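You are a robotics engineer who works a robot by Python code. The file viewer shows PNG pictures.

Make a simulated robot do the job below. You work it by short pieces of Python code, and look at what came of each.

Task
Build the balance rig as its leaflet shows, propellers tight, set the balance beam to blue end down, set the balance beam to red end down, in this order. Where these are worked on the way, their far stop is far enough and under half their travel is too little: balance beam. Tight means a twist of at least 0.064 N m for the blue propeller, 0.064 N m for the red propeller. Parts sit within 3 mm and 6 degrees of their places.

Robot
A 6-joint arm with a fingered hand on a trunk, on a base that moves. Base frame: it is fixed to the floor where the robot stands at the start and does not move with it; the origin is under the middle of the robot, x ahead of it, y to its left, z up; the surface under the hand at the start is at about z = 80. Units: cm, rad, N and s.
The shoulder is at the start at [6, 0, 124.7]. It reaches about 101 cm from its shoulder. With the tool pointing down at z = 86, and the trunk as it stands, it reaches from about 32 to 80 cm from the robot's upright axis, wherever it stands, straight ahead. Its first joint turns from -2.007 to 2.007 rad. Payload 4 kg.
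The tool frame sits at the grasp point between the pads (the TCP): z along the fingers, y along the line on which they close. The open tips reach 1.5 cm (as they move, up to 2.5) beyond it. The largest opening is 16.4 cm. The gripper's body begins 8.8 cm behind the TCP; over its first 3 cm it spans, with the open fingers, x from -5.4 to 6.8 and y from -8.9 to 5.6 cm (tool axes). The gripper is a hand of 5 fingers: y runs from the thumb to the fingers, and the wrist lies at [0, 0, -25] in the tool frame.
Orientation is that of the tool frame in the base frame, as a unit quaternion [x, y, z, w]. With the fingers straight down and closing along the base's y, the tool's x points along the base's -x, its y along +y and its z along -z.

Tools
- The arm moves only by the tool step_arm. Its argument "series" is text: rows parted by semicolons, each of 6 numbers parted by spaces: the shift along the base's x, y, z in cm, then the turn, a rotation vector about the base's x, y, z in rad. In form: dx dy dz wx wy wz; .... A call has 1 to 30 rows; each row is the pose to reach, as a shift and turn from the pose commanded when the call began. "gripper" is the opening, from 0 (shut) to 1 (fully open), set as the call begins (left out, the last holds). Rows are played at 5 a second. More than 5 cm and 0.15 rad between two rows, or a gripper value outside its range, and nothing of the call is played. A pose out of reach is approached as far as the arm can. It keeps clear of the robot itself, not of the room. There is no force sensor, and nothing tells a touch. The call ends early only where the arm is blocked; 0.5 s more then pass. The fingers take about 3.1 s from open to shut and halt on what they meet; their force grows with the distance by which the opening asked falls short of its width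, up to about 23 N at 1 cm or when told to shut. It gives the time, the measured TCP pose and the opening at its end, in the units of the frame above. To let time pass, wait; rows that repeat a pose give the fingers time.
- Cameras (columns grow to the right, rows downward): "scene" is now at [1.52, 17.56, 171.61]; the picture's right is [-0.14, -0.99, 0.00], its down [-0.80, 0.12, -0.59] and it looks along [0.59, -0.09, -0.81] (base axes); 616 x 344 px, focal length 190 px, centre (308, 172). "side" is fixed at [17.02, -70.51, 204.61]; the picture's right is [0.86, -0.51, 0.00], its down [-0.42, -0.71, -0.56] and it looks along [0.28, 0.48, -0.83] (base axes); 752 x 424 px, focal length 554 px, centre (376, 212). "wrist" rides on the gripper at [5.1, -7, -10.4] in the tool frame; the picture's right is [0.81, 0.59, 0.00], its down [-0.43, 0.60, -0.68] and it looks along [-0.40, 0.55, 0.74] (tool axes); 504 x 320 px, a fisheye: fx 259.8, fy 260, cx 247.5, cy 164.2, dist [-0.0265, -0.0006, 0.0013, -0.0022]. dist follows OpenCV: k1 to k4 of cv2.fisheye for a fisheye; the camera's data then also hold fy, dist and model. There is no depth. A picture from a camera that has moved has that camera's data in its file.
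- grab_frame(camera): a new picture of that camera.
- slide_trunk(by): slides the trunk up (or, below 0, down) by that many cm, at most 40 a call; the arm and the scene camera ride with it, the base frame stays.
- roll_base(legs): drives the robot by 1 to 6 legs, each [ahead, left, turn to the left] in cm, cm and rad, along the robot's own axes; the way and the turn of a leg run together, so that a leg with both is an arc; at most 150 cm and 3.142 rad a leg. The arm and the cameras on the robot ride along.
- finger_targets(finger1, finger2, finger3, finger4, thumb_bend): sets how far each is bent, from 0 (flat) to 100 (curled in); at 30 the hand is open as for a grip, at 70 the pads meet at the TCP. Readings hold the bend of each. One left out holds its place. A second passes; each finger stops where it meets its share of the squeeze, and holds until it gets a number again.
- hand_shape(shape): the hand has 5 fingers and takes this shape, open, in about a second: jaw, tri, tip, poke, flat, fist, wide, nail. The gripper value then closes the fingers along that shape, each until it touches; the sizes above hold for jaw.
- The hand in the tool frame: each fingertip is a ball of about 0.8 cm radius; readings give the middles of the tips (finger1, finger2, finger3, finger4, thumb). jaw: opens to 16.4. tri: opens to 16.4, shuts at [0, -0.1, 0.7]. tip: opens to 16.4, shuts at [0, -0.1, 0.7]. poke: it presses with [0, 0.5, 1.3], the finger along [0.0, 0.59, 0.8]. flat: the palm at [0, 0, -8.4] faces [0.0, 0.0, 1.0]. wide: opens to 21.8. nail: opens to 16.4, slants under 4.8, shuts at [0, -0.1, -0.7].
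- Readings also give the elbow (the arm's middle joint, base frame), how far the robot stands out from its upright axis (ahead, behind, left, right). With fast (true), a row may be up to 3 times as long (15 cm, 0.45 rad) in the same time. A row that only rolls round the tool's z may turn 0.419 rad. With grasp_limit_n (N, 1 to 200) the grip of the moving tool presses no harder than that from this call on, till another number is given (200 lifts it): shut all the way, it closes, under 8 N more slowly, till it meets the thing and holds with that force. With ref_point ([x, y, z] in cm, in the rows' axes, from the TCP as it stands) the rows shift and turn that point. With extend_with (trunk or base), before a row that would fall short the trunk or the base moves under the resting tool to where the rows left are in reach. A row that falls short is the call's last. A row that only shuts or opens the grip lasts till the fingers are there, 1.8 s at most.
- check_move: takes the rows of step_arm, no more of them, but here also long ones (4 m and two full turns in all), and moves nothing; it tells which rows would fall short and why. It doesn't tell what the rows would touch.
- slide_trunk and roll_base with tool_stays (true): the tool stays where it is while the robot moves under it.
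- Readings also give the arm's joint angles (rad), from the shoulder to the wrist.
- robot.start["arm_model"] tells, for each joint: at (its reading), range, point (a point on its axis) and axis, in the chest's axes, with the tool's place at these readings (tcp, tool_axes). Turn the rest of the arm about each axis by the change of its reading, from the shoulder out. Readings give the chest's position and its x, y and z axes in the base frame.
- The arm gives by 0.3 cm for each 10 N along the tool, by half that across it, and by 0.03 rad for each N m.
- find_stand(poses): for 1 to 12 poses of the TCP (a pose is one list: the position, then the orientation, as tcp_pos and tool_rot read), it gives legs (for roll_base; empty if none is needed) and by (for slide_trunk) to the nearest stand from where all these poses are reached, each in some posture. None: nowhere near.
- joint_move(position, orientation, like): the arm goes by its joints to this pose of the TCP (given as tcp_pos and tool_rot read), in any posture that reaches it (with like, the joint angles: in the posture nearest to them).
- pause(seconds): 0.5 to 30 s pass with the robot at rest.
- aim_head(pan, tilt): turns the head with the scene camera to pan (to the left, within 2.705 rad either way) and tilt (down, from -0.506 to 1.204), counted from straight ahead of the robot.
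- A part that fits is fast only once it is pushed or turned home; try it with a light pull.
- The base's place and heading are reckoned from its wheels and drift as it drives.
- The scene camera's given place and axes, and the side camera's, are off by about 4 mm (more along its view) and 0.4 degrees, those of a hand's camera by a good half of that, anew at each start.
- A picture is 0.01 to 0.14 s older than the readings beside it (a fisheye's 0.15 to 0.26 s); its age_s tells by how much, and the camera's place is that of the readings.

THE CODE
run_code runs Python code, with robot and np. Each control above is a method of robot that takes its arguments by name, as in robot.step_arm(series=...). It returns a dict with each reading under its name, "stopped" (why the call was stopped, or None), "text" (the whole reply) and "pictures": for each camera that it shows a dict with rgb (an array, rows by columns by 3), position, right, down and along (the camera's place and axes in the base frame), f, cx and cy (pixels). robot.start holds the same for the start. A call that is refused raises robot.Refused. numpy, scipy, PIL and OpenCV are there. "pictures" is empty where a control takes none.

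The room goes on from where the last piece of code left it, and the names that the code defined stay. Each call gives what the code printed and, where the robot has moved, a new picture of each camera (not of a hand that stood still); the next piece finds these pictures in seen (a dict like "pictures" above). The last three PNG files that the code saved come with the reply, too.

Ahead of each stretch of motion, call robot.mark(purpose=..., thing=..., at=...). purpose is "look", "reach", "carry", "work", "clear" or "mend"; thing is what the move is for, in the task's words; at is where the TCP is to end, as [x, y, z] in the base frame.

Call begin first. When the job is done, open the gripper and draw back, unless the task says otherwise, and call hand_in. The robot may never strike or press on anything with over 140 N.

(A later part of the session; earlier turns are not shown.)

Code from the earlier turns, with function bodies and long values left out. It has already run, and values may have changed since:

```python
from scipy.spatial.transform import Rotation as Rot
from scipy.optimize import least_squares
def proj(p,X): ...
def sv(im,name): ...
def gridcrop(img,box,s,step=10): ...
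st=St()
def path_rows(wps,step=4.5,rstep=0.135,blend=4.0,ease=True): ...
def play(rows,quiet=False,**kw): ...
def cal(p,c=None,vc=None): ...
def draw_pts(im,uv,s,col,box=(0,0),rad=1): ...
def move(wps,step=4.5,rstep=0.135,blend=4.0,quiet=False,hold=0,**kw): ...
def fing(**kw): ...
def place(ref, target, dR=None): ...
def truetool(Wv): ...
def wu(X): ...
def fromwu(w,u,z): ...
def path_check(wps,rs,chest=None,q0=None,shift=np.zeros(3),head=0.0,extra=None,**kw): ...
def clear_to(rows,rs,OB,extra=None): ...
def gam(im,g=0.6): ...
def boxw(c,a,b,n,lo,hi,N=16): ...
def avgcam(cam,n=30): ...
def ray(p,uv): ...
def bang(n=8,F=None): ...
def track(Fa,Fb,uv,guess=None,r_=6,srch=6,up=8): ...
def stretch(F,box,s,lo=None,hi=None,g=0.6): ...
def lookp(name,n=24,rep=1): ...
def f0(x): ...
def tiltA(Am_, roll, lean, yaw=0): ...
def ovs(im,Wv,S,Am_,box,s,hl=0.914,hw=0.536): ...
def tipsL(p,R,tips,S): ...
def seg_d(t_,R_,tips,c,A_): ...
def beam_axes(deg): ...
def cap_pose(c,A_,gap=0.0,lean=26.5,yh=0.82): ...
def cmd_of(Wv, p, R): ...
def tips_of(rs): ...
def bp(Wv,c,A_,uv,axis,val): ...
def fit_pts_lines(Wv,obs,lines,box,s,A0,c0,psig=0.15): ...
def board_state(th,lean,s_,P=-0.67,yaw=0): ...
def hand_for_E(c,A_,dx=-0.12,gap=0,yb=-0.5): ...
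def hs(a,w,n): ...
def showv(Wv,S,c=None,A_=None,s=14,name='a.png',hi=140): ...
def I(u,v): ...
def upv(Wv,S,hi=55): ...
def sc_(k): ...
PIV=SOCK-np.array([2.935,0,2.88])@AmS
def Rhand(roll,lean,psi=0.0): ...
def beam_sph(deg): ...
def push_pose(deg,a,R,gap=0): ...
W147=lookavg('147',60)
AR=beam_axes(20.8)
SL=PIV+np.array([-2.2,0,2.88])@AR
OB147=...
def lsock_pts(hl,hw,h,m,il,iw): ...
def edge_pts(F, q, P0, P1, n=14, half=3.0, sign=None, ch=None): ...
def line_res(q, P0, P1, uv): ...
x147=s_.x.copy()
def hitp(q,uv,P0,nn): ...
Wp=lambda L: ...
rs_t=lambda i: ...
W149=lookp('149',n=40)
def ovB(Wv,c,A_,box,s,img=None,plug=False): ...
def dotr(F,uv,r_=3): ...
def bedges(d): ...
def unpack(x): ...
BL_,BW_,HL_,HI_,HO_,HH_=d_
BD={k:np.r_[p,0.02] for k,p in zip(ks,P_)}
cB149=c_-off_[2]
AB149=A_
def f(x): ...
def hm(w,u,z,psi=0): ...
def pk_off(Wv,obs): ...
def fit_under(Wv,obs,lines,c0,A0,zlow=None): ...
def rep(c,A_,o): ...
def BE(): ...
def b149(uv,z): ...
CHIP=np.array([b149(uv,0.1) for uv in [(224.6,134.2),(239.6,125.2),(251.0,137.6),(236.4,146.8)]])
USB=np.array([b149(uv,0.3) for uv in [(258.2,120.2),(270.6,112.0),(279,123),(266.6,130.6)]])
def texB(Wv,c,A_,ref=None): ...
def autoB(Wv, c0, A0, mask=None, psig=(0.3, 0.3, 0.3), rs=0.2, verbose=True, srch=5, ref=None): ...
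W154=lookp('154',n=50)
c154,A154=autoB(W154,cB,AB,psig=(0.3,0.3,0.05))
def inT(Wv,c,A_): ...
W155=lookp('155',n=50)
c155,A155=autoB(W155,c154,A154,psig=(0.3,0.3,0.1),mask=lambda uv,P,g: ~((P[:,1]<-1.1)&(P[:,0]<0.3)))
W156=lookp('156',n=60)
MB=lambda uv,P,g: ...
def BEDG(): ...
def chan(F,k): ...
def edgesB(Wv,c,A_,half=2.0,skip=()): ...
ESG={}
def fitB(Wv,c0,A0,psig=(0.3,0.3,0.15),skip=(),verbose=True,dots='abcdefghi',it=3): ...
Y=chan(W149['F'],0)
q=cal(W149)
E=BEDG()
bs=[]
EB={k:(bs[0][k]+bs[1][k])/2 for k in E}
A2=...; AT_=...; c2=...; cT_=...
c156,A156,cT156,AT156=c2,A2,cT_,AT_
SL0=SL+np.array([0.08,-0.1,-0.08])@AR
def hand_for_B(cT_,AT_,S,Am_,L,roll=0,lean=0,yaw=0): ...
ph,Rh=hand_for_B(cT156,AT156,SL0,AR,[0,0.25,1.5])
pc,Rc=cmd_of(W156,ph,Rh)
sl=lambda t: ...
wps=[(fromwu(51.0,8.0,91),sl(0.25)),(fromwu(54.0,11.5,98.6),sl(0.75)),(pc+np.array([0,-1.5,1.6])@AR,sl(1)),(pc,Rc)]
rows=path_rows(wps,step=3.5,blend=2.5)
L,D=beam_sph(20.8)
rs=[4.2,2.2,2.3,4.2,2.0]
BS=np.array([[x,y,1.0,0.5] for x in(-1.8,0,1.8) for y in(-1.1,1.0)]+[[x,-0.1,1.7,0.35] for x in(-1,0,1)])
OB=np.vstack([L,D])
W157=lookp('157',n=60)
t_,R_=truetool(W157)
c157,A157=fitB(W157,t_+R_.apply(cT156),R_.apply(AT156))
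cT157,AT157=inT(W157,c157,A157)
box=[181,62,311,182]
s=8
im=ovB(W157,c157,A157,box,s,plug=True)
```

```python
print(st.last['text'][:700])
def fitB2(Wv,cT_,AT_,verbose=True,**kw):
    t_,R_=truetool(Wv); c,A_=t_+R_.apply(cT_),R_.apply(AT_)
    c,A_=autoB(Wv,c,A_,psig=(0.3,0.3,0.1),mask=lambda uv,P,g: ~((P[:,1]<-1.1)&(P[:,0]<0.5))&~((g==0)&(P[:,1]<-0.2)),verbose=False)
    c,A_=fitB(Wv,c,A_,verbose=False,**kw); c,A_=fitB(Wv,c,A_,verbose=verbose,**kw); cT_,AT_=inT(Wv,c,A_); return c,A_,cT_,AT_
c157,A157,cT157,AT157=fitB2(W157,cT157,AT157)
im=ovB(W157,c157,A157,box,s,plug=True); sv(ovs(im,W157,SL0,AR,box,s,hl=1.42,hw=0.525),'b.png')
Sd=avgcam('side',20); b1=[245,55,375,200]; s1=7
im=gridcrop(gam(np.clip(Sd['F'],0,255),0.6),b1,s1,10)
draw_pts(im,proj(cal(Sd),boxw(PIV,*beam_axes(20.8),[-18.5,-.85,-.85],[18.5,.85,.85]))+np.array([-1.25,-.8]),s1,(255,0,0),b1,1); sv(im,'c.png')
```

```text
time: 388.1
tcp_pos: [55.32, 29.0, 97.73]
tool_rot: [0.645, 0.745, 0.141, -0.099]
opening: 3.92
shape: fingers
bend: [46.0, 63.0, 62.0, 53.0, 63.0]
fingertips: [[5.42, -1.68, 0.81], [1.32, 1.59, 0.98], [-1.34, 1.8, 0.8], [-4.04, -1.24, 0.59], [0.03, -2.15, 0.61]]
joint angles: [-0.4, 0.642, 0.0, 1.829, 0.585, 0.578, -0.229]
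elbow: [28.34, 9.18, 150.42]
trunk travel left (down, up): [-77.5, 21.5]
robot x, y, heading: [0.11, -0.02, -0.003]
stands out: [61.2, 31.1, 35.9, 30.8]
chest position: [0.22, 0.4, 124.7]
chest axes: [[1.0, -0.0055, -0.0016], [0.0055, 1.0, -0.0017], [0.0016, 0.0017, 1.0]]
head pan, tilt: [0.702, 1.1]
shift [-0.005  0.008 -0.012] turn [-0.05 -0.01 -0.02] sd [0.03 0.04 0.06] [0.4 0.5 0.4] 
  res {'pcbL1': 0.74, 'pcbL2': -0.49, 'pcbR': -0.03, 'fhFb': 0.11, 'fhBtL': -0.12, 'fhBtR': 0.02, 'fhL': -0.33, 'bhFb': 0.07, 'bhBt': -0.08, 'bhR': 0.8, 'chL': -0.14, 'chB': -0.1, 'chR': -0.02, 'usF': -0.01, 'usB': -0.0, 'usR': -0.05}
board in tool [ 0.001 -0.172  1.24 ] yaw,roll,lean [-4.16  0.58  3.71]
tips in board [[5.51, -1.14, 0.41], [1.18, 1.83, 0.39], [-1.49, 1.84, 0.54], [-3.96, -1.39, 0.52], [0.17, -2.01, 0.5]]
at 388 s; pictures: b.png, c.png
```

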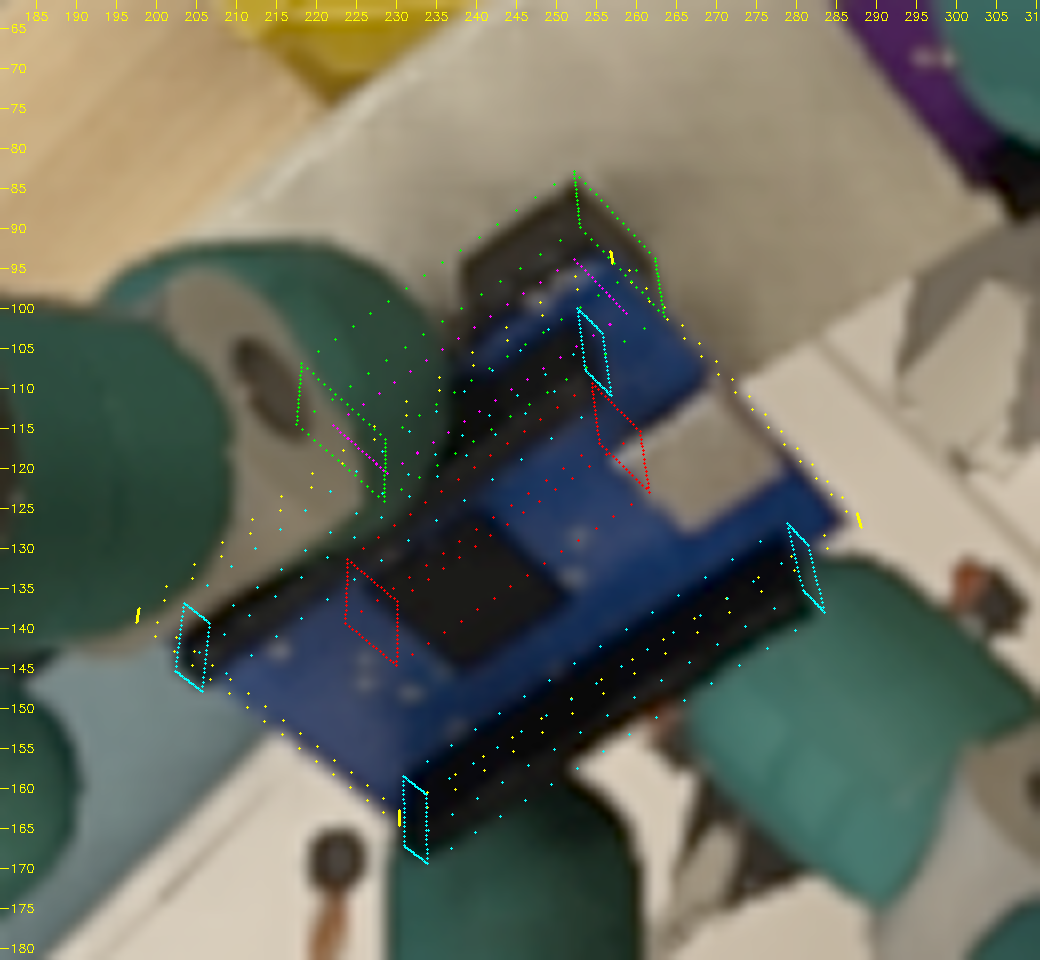

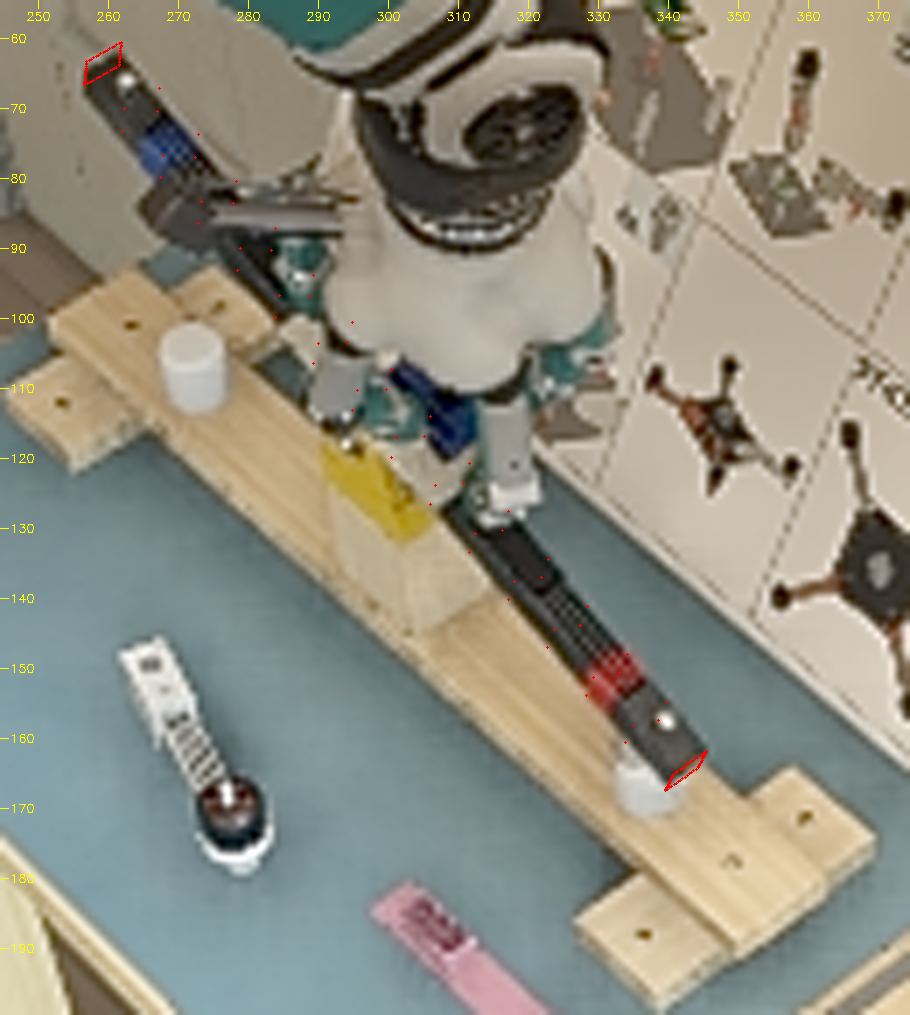

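```python
bx=[228,72,272,116]; sv(stretch(W157['F'],bx,22,lo=0,hi=110,g=0.7),'a.png')
OB157={'FLb':(252.4,83.5),'Lr':(238.0,94.3)}
def f(x):
    A_=Rot.from_rotvec(x[3:6]).apply(AR); P_=lsock_pts(*x[6:12]); out=[]
    for W_,OB_,o in [(W147,OB147,x[12:15]),(W157,OB157,x[15:18])]:
        out+= [(proj(cal(W_),SL+x[:3]@AR+o+np.array(P_[k])@A_)[0]-uv)/0.4 for k,uv in OB_.items()]
    return np.r_[np.concatenate(out),x[:3]/0.15,x[3:6]/0.008,x[12:]/0.07,(x[7]-0.53)/0.008]
s_=least_squares(f,np.r_[np.zeros(6),x147[6:12],np.zeros(6)]); xs157=s_.x; print(s_.x.round(3),np.degrees(AR@s_.x[3:6]).round(2)); print((s_.fun[:30]*.4).round(1))
ARs=Rot.from_rotvec(s_.x[3:6]).apply(AR); SLt=SL+s_.x[:3]@AR; S157=SLt+s_.x[15:18]; LS=s_.x[6:12]
def plugB(c,A_,S,Am_=None):
    Am_=ARs if Am_ is None else Am_
    L=(c-0.91*A_[2]-S)@Am_.T; M=A_@Am_.T; ang=np.degrees([np.arcsin(-M[1,0]),np.arcsin(M[0,2]),np.arcsin(-M[1,2])])
    cs=np.array([[1.18,.275,0],[1.18,-.275,0],[-1.18,.275,0],[-1.18,-.275,0]])@M+L
    print('PLUG',L.round(3),'yaw,roll,lean',ang.round(1),'corners BL,FL,BR,FR',cs.round(2).tolist()); return L,ang
plugB(c157,A157,S157)
im=stretch(W157['F'],bx,22,lo=0,hi=110,g=0.7); sv(ovs(im,W157,S157,ARs,bx,22,hl=LS[0],hw=LS[1]),'b.png')
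```

```text
[ 0.077 -0.048 -0.095 -0.008  0.     0.002  1.423  0.527  0.852  0.233  1.218  0.305 -0.049  0.039 -0.026  0.034 -0.019  0.013] [ 0.15 -0.44  0.09]
[ 0.   0.2 -0.2  0.1  0.5 -0.1  0.1 -0.3  0.2  0.1  0.5  0.1 -0.1 -0.1 -0.1  0.2 -0.   0.  -0.1 -0.1 -0.1  0.2 -0.  -0.3 -0.7 -0.   0.2  0.2 -0.2 -0.3]
PLUG [-0.055  0.114  1.312] yaw,roll,lean [-1.2 -1.9 -2.4] corners BL,FL,BR,FR [[1.13, 0.37, 1.28], [1.12, -0.18, 1.26], [-1.23, 0.41, 1.36], [-1.24, -0.14, 1.34]]
at 388 s; pictures: a.png, b.png
```

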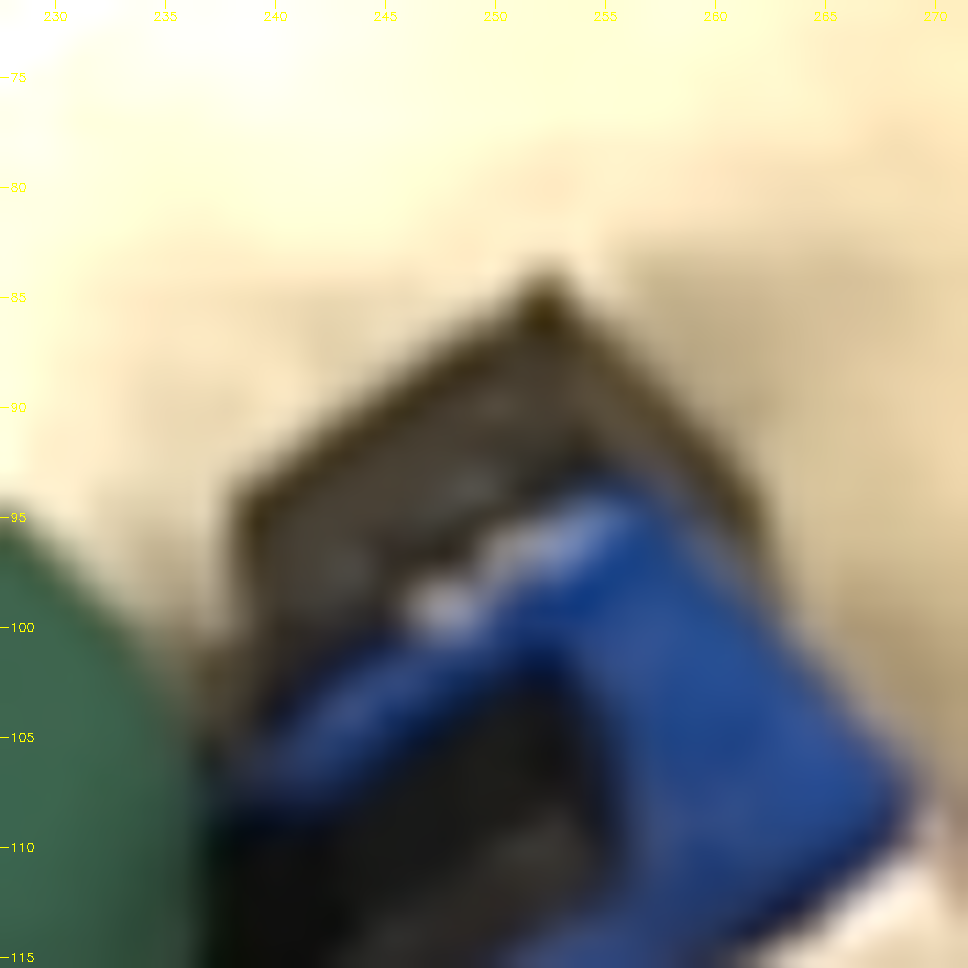

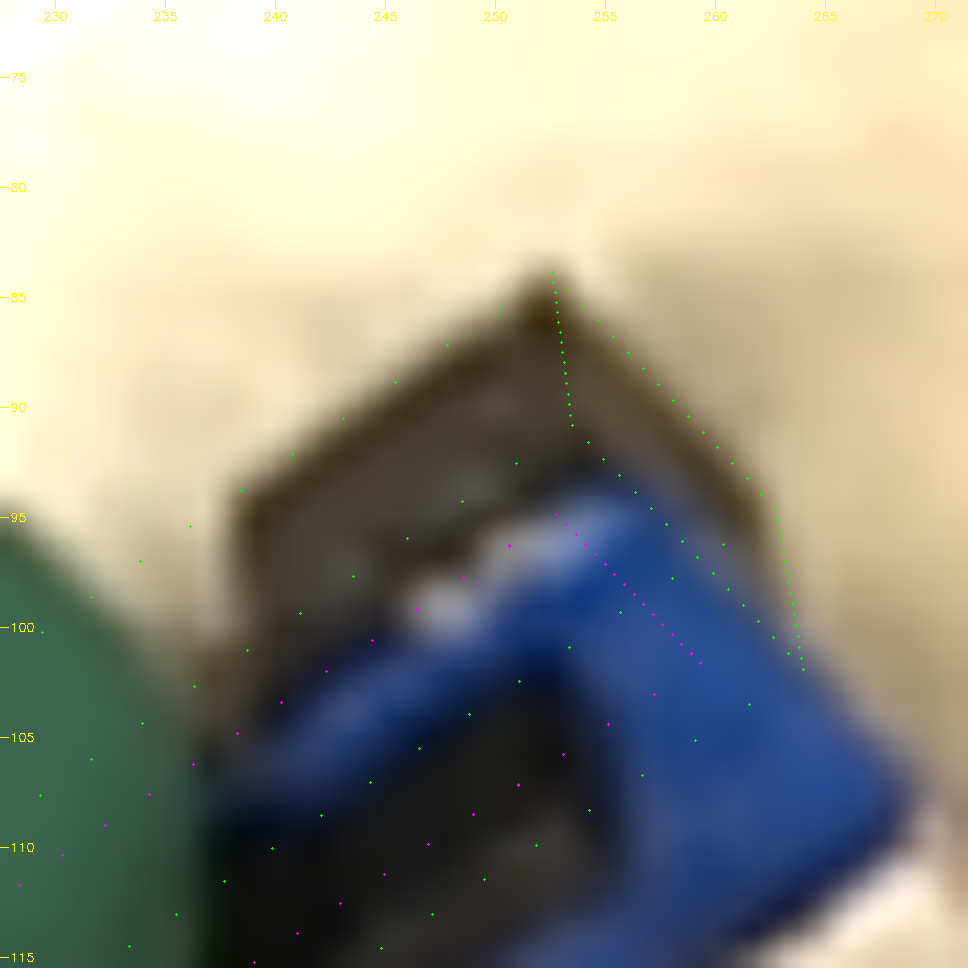

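```python
bx=[195,0,335,110]; sv(gridcrop(gam(W157['rgb'],0.6),bx,8,5),'a.png')
```

```text
at 388 s; pictures: a.png
```

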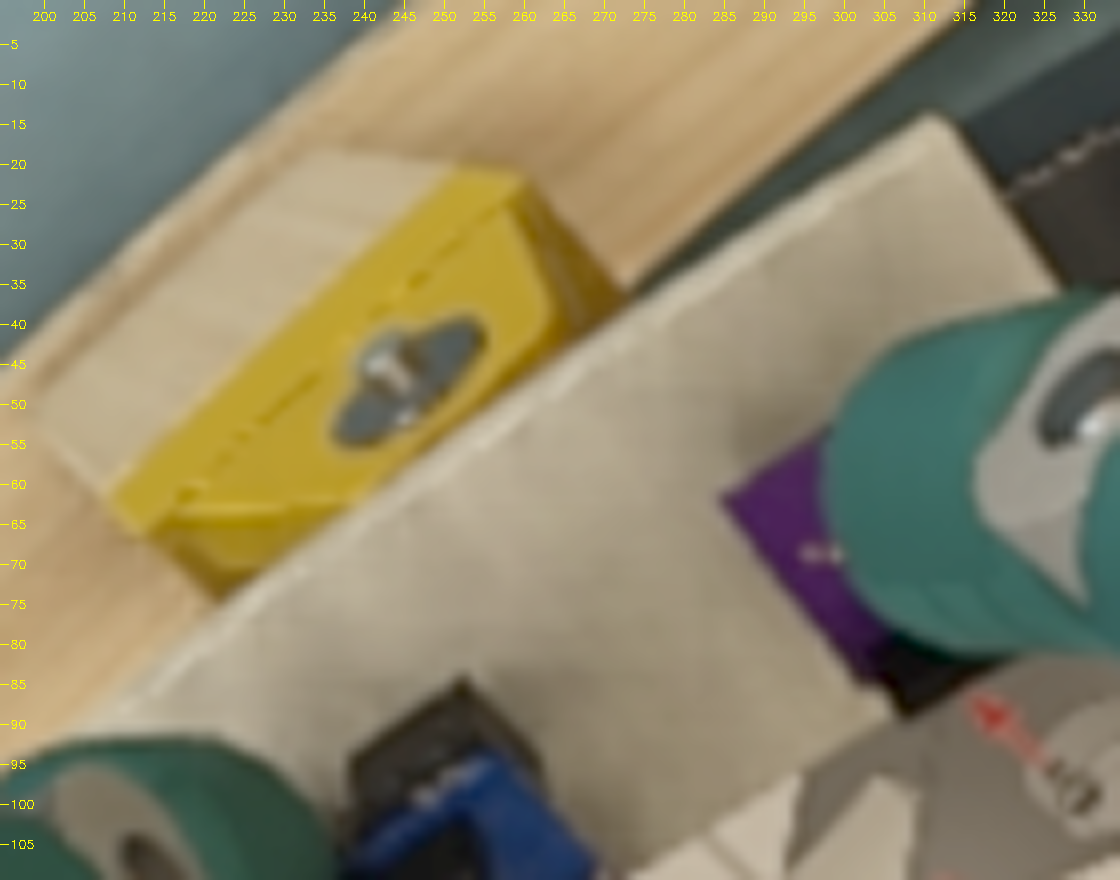

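```python
q=cal(W157)
def bpn(uv,n): return (hitp(q,uv,S157+n*ARs[2],ARs[2])-S157)@ARs.T
def bpw(uv,w): return (hitp(q,uv,S157+w*ARs[1],ARs[1])-S157)@ARs.T
FT={'deck':bpn((311.5,14.5),-1.0),'purFR':bpn((285.5,61.8),0.1),'purBR':bpn((303,85),0.1),'wash':bpw((252,42),-2.05),'washR':bpw((238.5,53),-2.05),'FLb':bpn((252.4,85.5),-0.8)}
print({k:v.round(2) for k,v in FT.items()})
def regL(Wv,Sg,ref=None,Sref=None,keys=None,sig=(0.1,0.1,0.1),verbose=True):
    ref=W157 if ref is None else ref; Sref=S157 if Sref is None else Sref; obs=[]
    for k,Lp in FT.items():
        if keys and k not in keys: continue
        ua=proj(cal(ref),Sref+Lp@ARs)[0]; ub=proj(cal(Wv),Sg+Lp@ARs)[0]
        u2,sc=track(ref['F'],Wv['F'],ua,ub,r_=5,srch=5); obs.append((Lp,u2,sc,k))
    f=lambda x: np.r_[np.concatenate([(proj(cal(Wv),Sg+(x+o[0])@ARs)[0]-o[1])/0.3*(o[2]>0.93) for o in obs]),x/np.array(sig)]
    s_=least_squares(f,np.zeros(3),loss='soft_l1')
    if verbose: print('reg',s_.x.round(3),[(o[3],round(o[2],2)) for o in obs],(s_.fun[:-3]*.3).round(1))
    return Sg+s_.x@ARs
def goB(c,A_,S,target,roll,lean,yaw=0):
    ref=c-0.91*A_[2]; dR=Rot.from_matrix(tiltA(ARs,roll,lean,yaw).T@A_)
    return place(ref,S+np.array(target)@ARs,dR)
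robot.mark(purpose='work',thing='blue board',at=[float(x) for x in goB(c157,A157,S157,[0,0,-0.75],0,0)[0].round(1)])
p1,R1=goB(c157,A157,S157,[0.2,-0.22,0.85],4,8); p2,R2=goB(c157,A157,S157,[0.2,-0.22,0.45],4,8)
r=move([(p1,R1),(p2,R2)],step=0.4,rstep=0.06,blend=0.2)
W158=lookp('158',n=50)
c158,A158,cT158,AT158=fitB2(W158,cT157,AT157)
S158=regL(W158,SLt); plugB(c158,A158,S158)
box=[181,30,331,182]; s=6
im=ovB(W158,c158,A158,box,s,plug=True); sv(ovs(im,W158,S158,ARs,box,s,hl=1.42,hw=0.525),'b.png')
```

```text
{'deck': array([ 6.83, -2.1 , -1.  ]), 'purFR': array([ 4.03, -0.99,  0.1 ]), 'purBR': array([4.01, 0.93, 0.1 ]), 'wash': array([ 2.74, -2.05, -2.95]), 'washR': array([ 1.61, -2.05, -2.76]), 'FLb': array([ 1.35, -0.46, -0.8 ])}
t 389.9 tcp [55.56, 29.31, 96.87] rot [0.638, 0.738, 0.099, -0.196] open 3.92 stopped None
  err [-0.213  0.084  0.08 ] rot err(mrad) [ 4.864 -0.636  3.699] joints [-0.349, 0.759, 0.0, 1.669, 0.616, 0.834, -0.25]
  bend [46.0, 63.0, 62.0, 53.0, 63.0] tips [[5.42, -1.68, 0.81], [1.32, 1.59, 0.98], [-1.34, 1.8, 0.8], [-4.04, -1.24, 0.59], [0.03, -2.15, 0.61]]
camtool err [-0.315 -0.093  0.176] [ 5.349 -0.734  1.943]
t 390.4 err [-0.22  0.09  0.08] in beam [ 0.1  -0.2   0.12] bend [46.0, 63.0, 62.0, 53.0, 63.0] open 3.92
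shift [ 0.002 -0.003  0.004] turn [0.   0.01 0.01] sd [0.03 0.03 0.05] [0.5 0.5 0.3] 
  res {'pcbL1': 0.64, 'pcbL2': -0.68, 'pcbR': 0.06, 'fhFb': 0.05, 'fhBtL': -0.24, 'fhBtR': -0.15, 'fhL': -0.51, 'bhFb': 0.07, 'bhBt': -0.15, 'bhR': 0.73, 'chL': -0.34, 'chB': -0.08, 'chR': -0.02, 'usF': 0.05, 'usB': -0.02, 'usR': -0.04}
board in tool [ 0.007 -0.182  1.225] yaw,roll,lean [-4.4   0.4   3.65]
tips in board [[5.51, -1.1, 0.38], [1.17, 1.85, 0.37], [-1.5, 1.84, 0.53], [-3.96, -1.4, 0.52], [0.17, -2.0, 0.49]]
reg [ 0.055  0.123 -0.553] [('deck', 0.68), ('purFR', 0.99), ('purBR', 0.97), ('wash', 0.88), ('washR', 0.88), ('FLb', 0.99)] [-0.  -0.   0.4 -0.6 -0.  -0.   0.  -0.   0.  -0.  -2.1  2.6]
PLUG [ 0.138 -0.318  1.04 ] yaw,roll,lean [-0.1  4.3  7.8] corners BL,FL,BR,FR [[1.32, -0.04, 1.09], [1.31, -0.58, 1.16], [-1.04, -0.06, 0.91], [-1.04, -0.6, 0.99]]
at 390 s; pictures: scene, wrist, side, b.png
```

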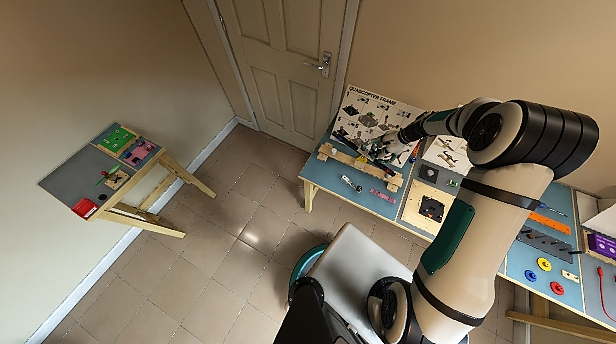

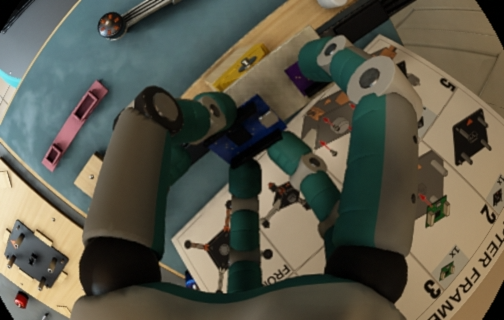

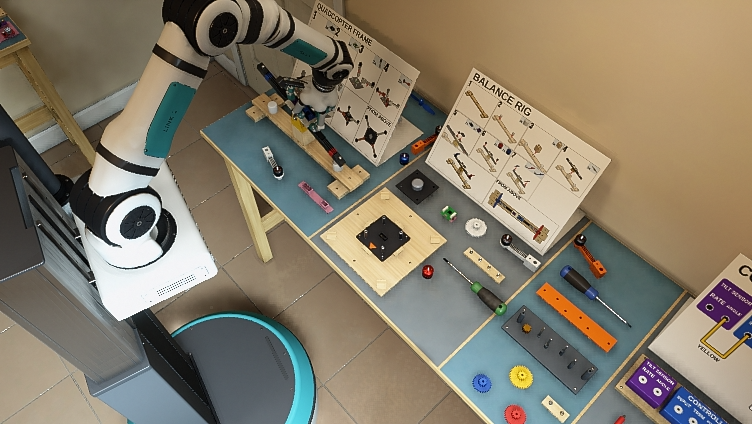

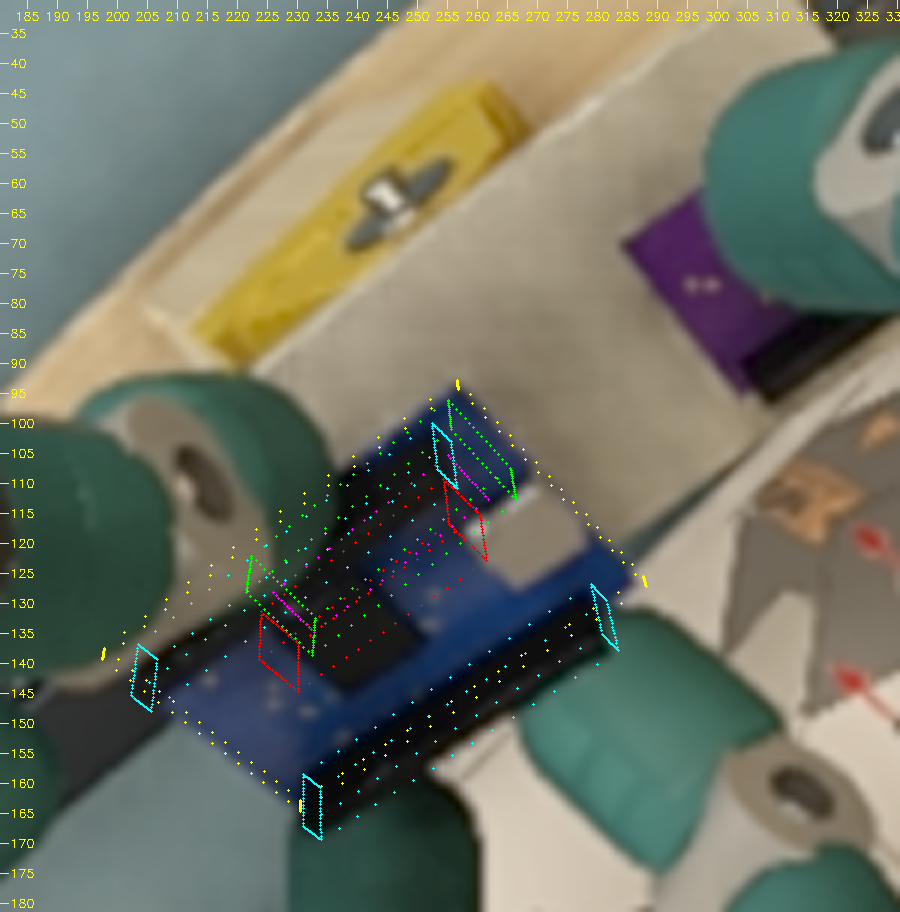

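```python
LN={'deckF':([3.9,-2.08,-1.1],[6.5,-2.08,-1.1]),'deckL':([6.87,-1.8,-.85],[6.87,-.9,-.85]),'purR':([3.97,-.8,0.08],[3.97,.6,0.08]),'purF':([4.15,-.98,0.05],[4.55,-.98,0.05]),'deckF2':([1.2,-2.08,-1.1],[3.0,-2.08,-1.1])}
LBs={}
def linesL(Wv,S,half=2.5,keys=None):
    q=cal(Wv); Y=chan(Wv['F'],0); out={}
    for k,(a_,b_) in LN.items():
        if keys and k not in keys: continue
        e=edge_pts(Wv['F'],q,S+np.array(a_)@ARs,S+np.array(b_)@ARs,n=7,half=half,ch=Y,sign=LSG.get(k)); out[k]=np.array([x[0] for x in e])
    return out
LSG={}
q=cal(W157); Y=chan(W157['F'],0)
for k,(a_,b_) in LN.items():
    P0,P1=S157+np.array(a_)@ARs,S157+np.array(b_)@ARs
    sp=np.mean([e[1] for e in edge_pts(W157['F'],q,P0,P1,n=5,half=2,ch=Y,sign=1)]); sm=np.mean([e[1] for e in edge_pts(W157['F'],q,P0,P1,n=5,half=2,ch=Y,sign=-1)]); LSG[k]=1 if sp>sm else -1
ed=linesL(W157,S157)
for k,v in ed.items():
    rr=[line_res(q,S157+np.array(LN[k][0])@ARs,S157+np.array(LN[k][1])@ARs,uv) for uv in v]; LBs[k]=float(np.median(rr)); print(k,np.round(rr,1))
def regL2(Wv,Sg,sig=(0.08,0.08,0.08),keys=None,verbose=True):
    q=cal(Wv); S=Sg
    for half in (3.5,1.8):
        ed=linesL(Wv,S,half,keys)
        def f(x):
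            S_=Sg+x@ARs
            return np.r_[[(np.median([line_res(q,S_+np.array(LN[k][0])@ARs,S_+np.array(LN[k][1])@ARs,uv) for uv in v])-LBs[k])/0.25 for k,v in ed.items()],x/np.array(sig)]
        s_=least_squares(f,np.zeros(3),loss='soft_l1'); S=Sg+s_.x@ARs
    if verbose: print('regL2',s_.x.round(3),dict(zip(ed,(s_.fun[:-3]*.25).round(2).tolist())))
    return S
S158=regL2(W158,SLt); plugB(c158,A158,S158)
S_=regL(W158,SLt,keys=['purFR','purBR']); plugB(c158,A158,S_)
print('ray',((S158-cal(W158)['position'])@ARs.T).round(2))
t_,R_=truetool(W158); print('f1 rel socket',((t_+R_.apply(W158['tips'][0])-S158)@ARs.T).round(2))
```

```text
deckF [-0.4 -0.4 -0.4 -0.6 -0.5 -0.4 -0.6]
deckL [ 0.  -0.1  0.1  0.3  0.   0.   0. ]
purR [0.4 0.4 0.7 0.7 0.6 0.5 0.5]
purF [-0.6 -0.6 -0.7 -0.8 -0.8 -0.8 -0.8]
deckF2 [-0.2 -0.2  0.1 -0.1 -0.3 -0.3 -0.3]
regL2 [ 0.042  0.018 -0.06 ] {'deckF': 0.7, 'deckL': 0.03, 'purR': -0.05, 'purF': -0.57, 'deckF2': 0.01}
PLUG [ 0.151 -0.212  0.547] yaw,roll,lean [-0.1  4.3  7.8] corners BL,FL,BR,FR [[1.33, 0.07, 0.6], [1.33, -0.47, 0.67], [-1.03, 0.05, 0.42], [-1.03, -0.49, 0.5]]
reg [ 0.051 -0.024 -0.11 ] [('purFR', 0.99), ('purBR', 0.97)] [-0.1 -0.4  0.1  0.9]
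PLUG [ 0.142 -0.17   0.598] yaw,roll,lean [-0.1  4.3  7.8] corners BL,FL,BR,FR [[1.32, 0.11, 0.65], [1.32, -0.43, 0.72], [-1.03, 0.09, 0.47], [-1.04, -0.45, 0.55]]
ray [ -4.86   5.43 -14.11]
f1 rel socket [ 5.55 -1.08  2.39]
at 390 s; pictures: none, as the robot has not moved
```

```python
p_ref=st.p.copy(); R_ref=st.R; refP=c158-0.91*A158[2]; L158=(refP-S158)@ARs.T
def hb(a,w,n,roll=4.3,lean=7.8,yaw=-0.1):
    dR=Rot.from_matrix(tiltA(ARs,roll,lean,yaw).T@A158)
    return (refP+(np.array([a,w,n])-L158)@ARs+dR.apply(p_ref-refP),dR*R_ref)
r=play([hb(0.17,-0.2,0.3),hb(0.18,-0.2,0.08),hb(0.18,-0.2,-0.12)])
def stateB(name,prev,show=True):
    Wv=lookp(name,n=50); c,A_,cT_,AT_=fitB2(Wv,prev['cT'],prev['AT'],verbose=False); S=regL2(Wv,prev['S'],sig=(0.1,0.1,0.1)); L,ang=plugB(c,A_,S)
    print('socket vs S158',((S-S158)@ARs.T).round(3))
    if show:
        im=ovB(Wv,c,A_,box,s,plug=True); sv(ovs(im,Wv,S,ARs,box,s,hl=1.42,hw=0.525),'b.png')
    return dict(W=Wv,c=c,A=A_,cT=cT_,AT=AT_,S=S,L=L,ang=ang)
B158=dict(W=W158,c=c158,A=A158,cT=cT158,AT=AT158,S=S158)
B159=stateB('159',B158)
```

```text
t 391.4 tcp [55.44, 29.54, 96.43] rot [0.638, 0.738, 0.101, -0.195] open 3.91 stopped None
  err [-0.287  0.059  0.255] rot err(mrad) [ 6.147 -3.962  3.225] joints [-0.353, 0.77, 0.0, 1.665, 0.623, 0.824, -0.255]
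  bend [46.0, 63.0, 62.0, 53.0, 63.0] tips [[5.42, -1.68, 0.81], [1.32, 1.59, 0.98], [-1.34, 1.8, 0.8], [-4.04, -1.24, 0.59], [0.05, -2.1, 0.66]]
camtool err [-0.359 -0.253  0.201] [ 6.207 -3.375  2.435]
t 391.9 err [-0.29  0.07  0.25] in beam [ 0.03 -0.27  0.28] bend [46.0, 63.0, 62.0, 53.0, 63.0] open 3.91
board in tool [ 0.01  -0.129  1.163] yaw,roll,lean [-4.69  0.94  3.79]
tips in board [[5.51, -1.13, 0.37], [1.16, 1.8, 0.32], [-1.51, 1.79, 0.46], [-3.95, -1.47, 0.41], [0.19, -1.99, 0.38]]
regL2 [ 0.03  -0.064 -0.138] {'deckF': 0.68, 'deckL': 0.0, 'purR': -0.01, 'purF': -0.75, 'deckF2': -0.01}
PLUG [ 0.135 -0.076  0.075] yaw,roll,lean [-0.4  3.8  7.8] corners BL,FL,BR,FR [[1.31, 0.2, 0.12], [1.31, -0.35, 0.19], [-1.04, 0.2, -0.04], [-1.05, -0.35, 0.03]]
socket vs S158 [ 0.03  -0.064 -0.138]
at 392 s; pictures: scene, wrist, side, b.png
```

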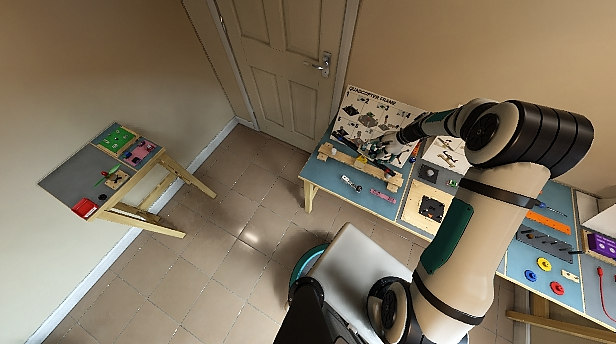

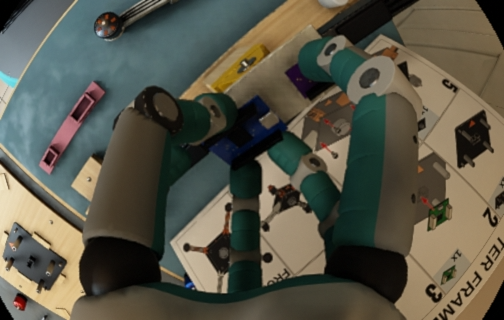

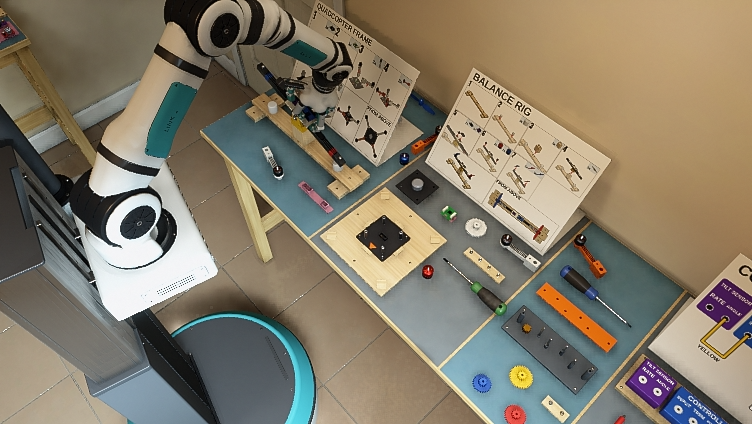

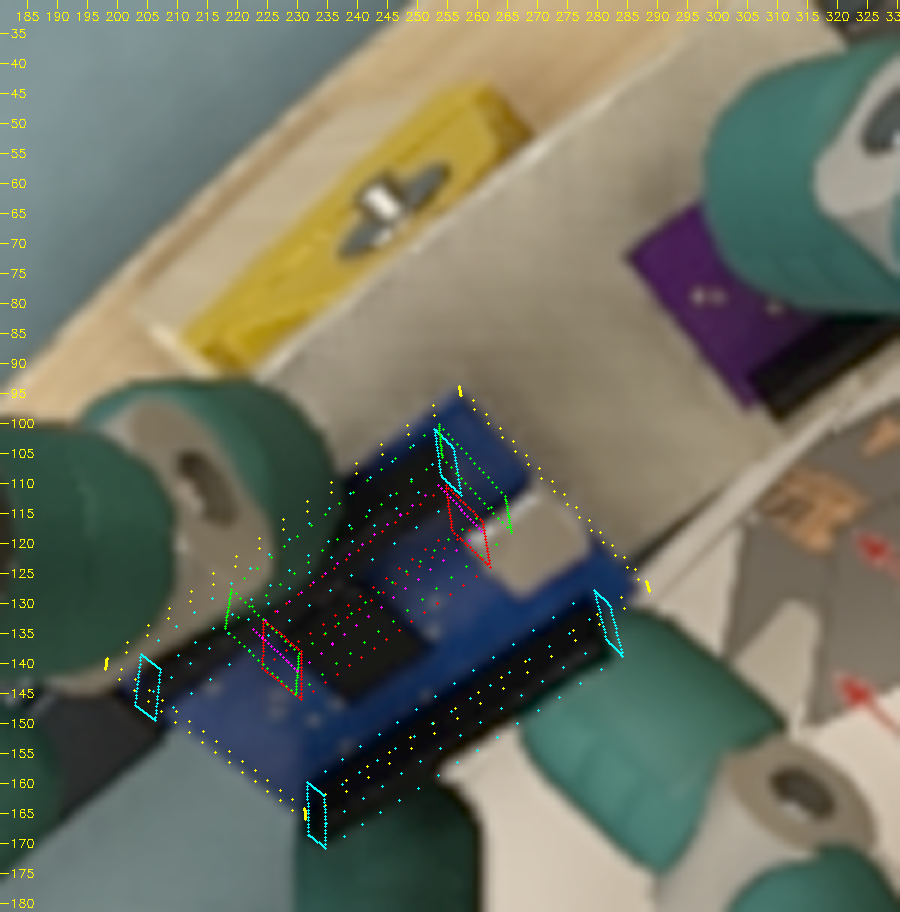

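```python
r=play([hb(0.18,-0.12,-0.12),hb(0.18,-0.04,-0.12),hb(0.18,0.04,-0.13)])
B160=stateB('160',B159)
```

```text
t 392.7 tcp [55.55, 29.65, 96.34] rot [0.638, 0.738, 0.098, -0.195] open 3.92 stopped None
  err [-0.411  0.115  0.175] rot err(mrad) [ 1.725 -0.122  4.392] joints [-0.353, 0.775, 0.0, 1.656, 0.618, 0.831, -0.25]
  bend [46.0, 63.0, 62.0, 53.0, 63.0] tips [[5.42, -1.68, 0.81], [1.32, 1.59, 0.98], [-1.34, 1.8, 0.8], [-4.04, -1.24, 0.59], [-0.06, -2.05, 0.7]]
camtool err [-0.506 -0.117  0.18 ] [5.75  1.853 3.455]
t 393.2 err [-0.41  0.11  0.17] in beam [ 0.12 -0.38  0.23] bend [46.0, 63.0, 62.0, 53.0, 63.0] open 3.92
board in tool [-0.015 -0.163  1.187] yaw,roll,lean [-4.63  1.41  4.43]
tips in board [[5.53, -1.11, 0.43], [1.18, 1.83, 0.38], [-1.49, 1.82, 0.49], [-3.94, -1.43, 0.39], [0.1, -1.92, 0.34]]
regL2 [ 0.     0.163 -0.   ] {'deckF': 0.66, 'deckL': -0.05, 'purR': 0.05, 'purF': -0.24, 'deckF2': -0.02}
PLUG [ 0.109 -0.057  0.045] yaw,roll,lean [-0.4  3.3  8.7] corners BL,FL,BR,FR [[1.29, 0.22, 0.07], [1.29, -0.33, 0.16], [-1.07, 0.21, -0.07], [-1.07, -0.33, 0.02]]
socket vs S158 [ 0.031  0.099 -0.139]
at 393 s; pictures: scene, wrist, side, b.png
```

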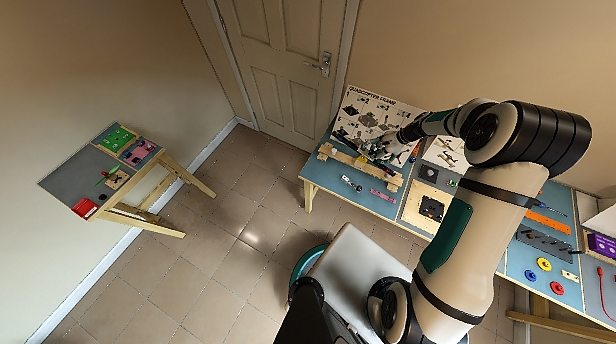

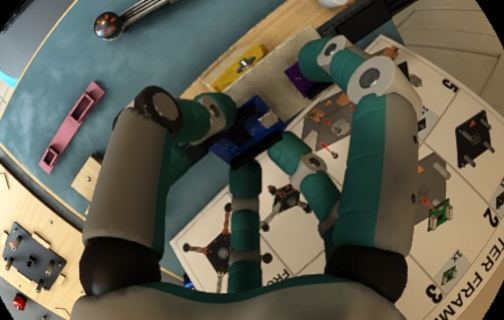

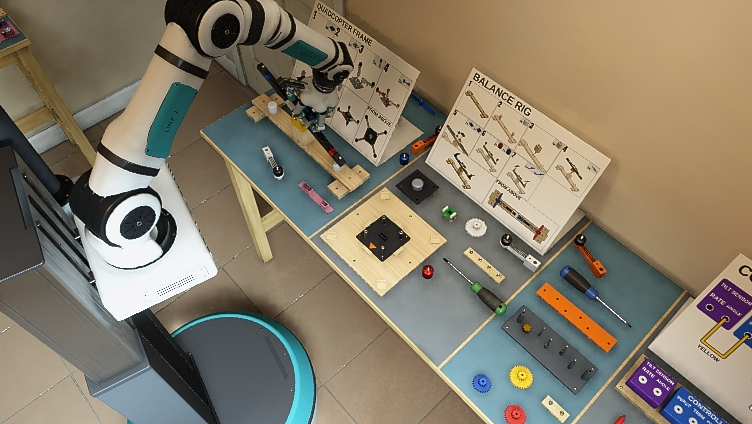

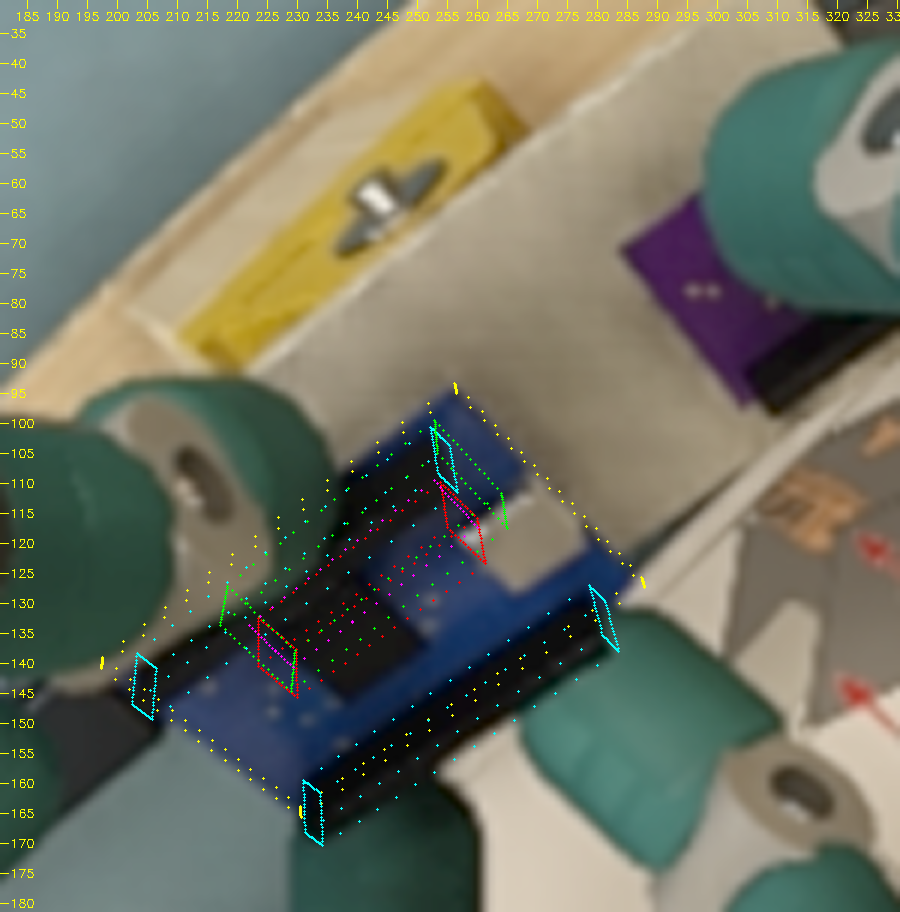

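```python
r=play([hb(0.18,0.12,-0.13),hb(0.18,0.20,-0.13)])
B161=stateB('161',B160)
```

```text
t 394.0 tcp [55.54, 29.58, 96.29] rot [0.638, 0.738, 0.098, -0.197] open 4.51 stopped None
  err [-0.577  0.011  0.125] rot err(mrad) [4.285 2.825 4.782] joints [-0.353, 0.782, 0.0, 1.646, 0.614, 0.838, -0.246]
  bend [43.0, 64.0, 63.0, 53.0, 64.0] tips [[5.95, -1.99, 0.75], [1.32, 1.39, 0.73], [-1.27, 1.64, 0.77], [-4.04, -1.24, 0.59], [-0.05, -2.29, 0.77]]
camtool err [-0.506 -0.179  0.115] [5.03  4.505 5.339]
t 394.5 err [-0.63 -0.02  0.12] in beam [ 0.06 -0.62  0.15] bend [40.0, 64.0, 63.0, 53.0, 64.0] open 5.13
board in tool [-0.024 -0.307  1.207] yaw,roll,lean [-4.24 -0.52  1.58]
tips in board [[6.79, -1.4, 0.29], [1.08, 1.85, 0.37], [-1.34, 1.9, 0.37], [-3.93, -1.25, 0.62], [0.12, -1.85, 0.37]]
regL2 [ 0.023  0.08  -0.021] {'deckF': 0.09, 'deckL': -0.04, 'purR': 0.03, 'purF': -0.34, 'deckF2': 0.19}
PLUG [ 0.12  -0.084  0.055] yaw,roll,lean [0.1 5.2 6.1] corners BL,FL,BR,FR [[1.29, 0.2, 0.13], [1.3, -0.34, 0.19], [-1.06, 0.18, -0.08], [-1.05, -0.37, -0.02]]
socket vs S158 [ 0.054  0.179 -0.159]
at 394 s; pictures: scene, wrist, side, b.png
```

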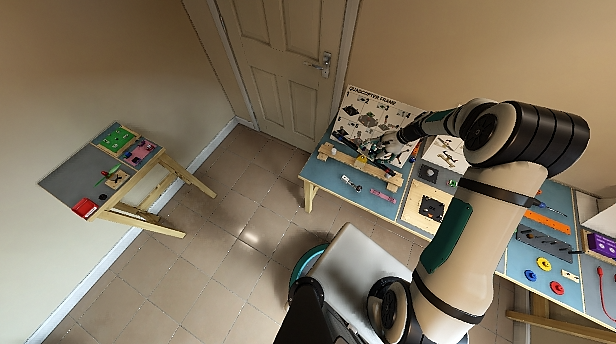

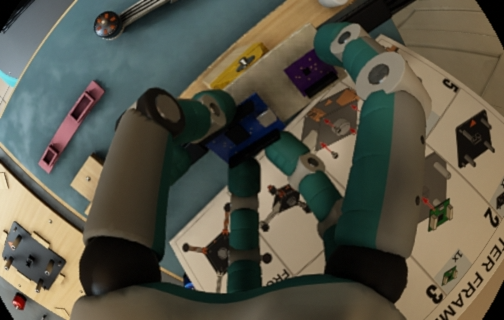

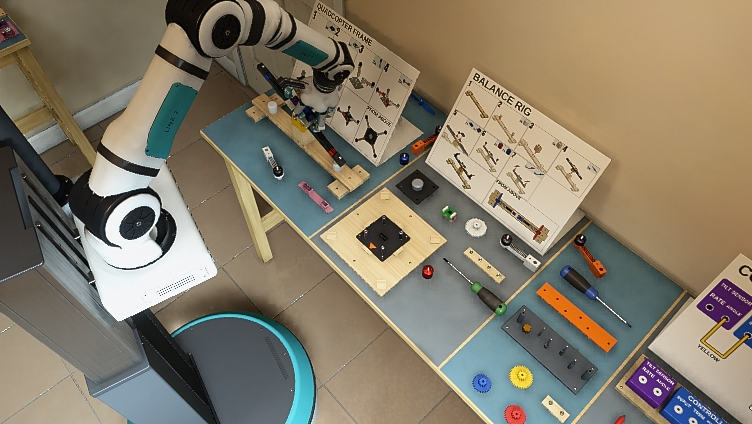

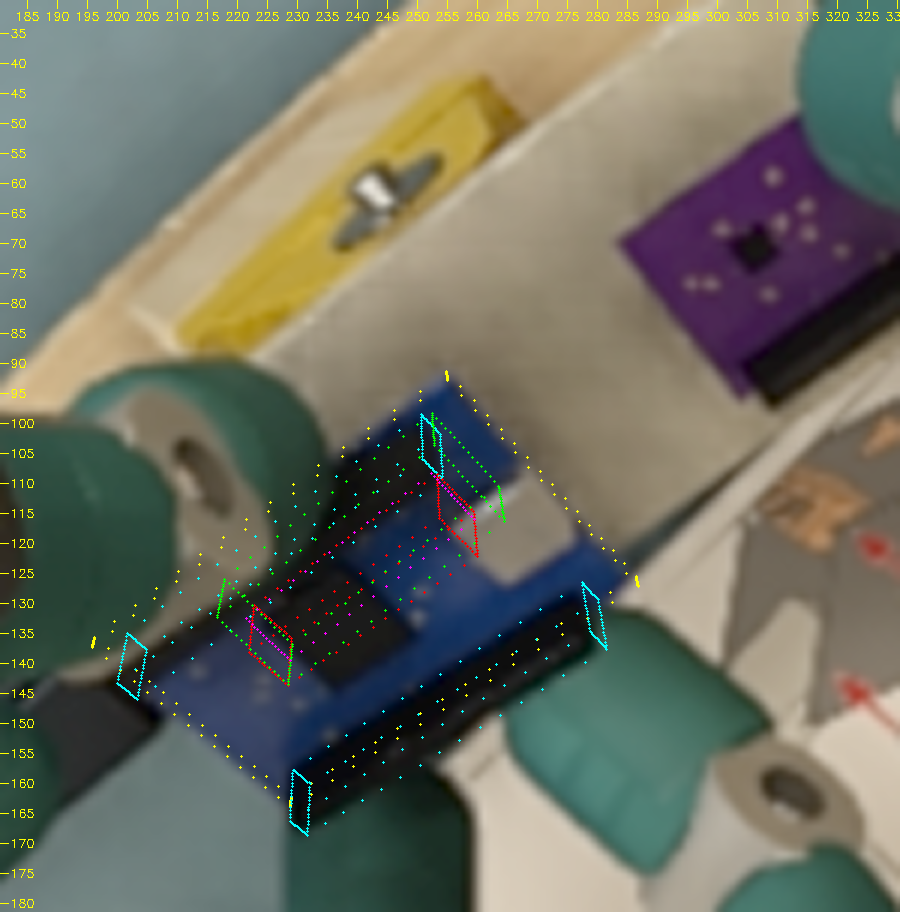

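```python
r=play([hb(0.08,0.18,-0.15),hb(-0.03,0.17,-0.17),hb(-0.14,0.16,-0.19)])
B162=stateB('162',B161); print('err ARs',(B162['W']['err']@ARs.T).round(2))
```

```text
t 395.2 tcp [55.48, 29.31, 96.16] rot [0.637, 0.738, 0.098, -0.198] open 5.13 stopped None
  err [-0.657  0.022  0.163] rot err(mrad) [5.956 4.105 6.454] joints [-0.347, 0.782, 0.0, 1.649, 0.618, 0.838, -0.253]
  bend [40.0, 63.0, 63.0, 53.0, 64.0] tips [[6.64, -2.2, 0.82], [1.19, 1.6, 0.86], [-1.21, 1.8, 0.86], [-4.04, -1.24, 0.59], [0.0, -2.07, 0.66]]
camtool err [-0.528 -0.047  0.198] [6.837 3.832 5.19 ]
t 395.7 err [-0.65  0.01  0.15] in beam [ 0.08 -0.63  0.19] bend [40.0, 63.0, 63.0, 53.0, 64.0] open 5.13
board in tool [ 0.139 -0.309  1.072] yaw,roll,lean [-4.29 -5.75  4.21]
tips in board [[6.62, -1.36, -0.52], [0.92, 1.97, 0.27], [-1.47, 1.97, 0.51], [-4.03, -1.31, 0.8], [0.04, -1.79, 0.28]]
regL2 [-0.091  0.005  0.08 ] {'deckF': 0.77, 'deckL': -0.45, 'purR': 0.6, 'purF': -0.51, 'deckF2': -0.0}
PLUG [ 0.127 -0.146  0.079] yaw,roll,lean [-0.6 10.5  8.6] corners BL,FL,BR,FR [[1.29, 0.15, 0.25], [1.28, -0.4, 0.34], [-1.03, 0.11, -0.18], [-1.04, -0.44, -0.1]]
socket vs S158 [-0.037  0.184 -0.079]
err ARs [ 0.19 -0.63  0.09]
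at 396 s; pictures: scene, wrist, side, b.png
```

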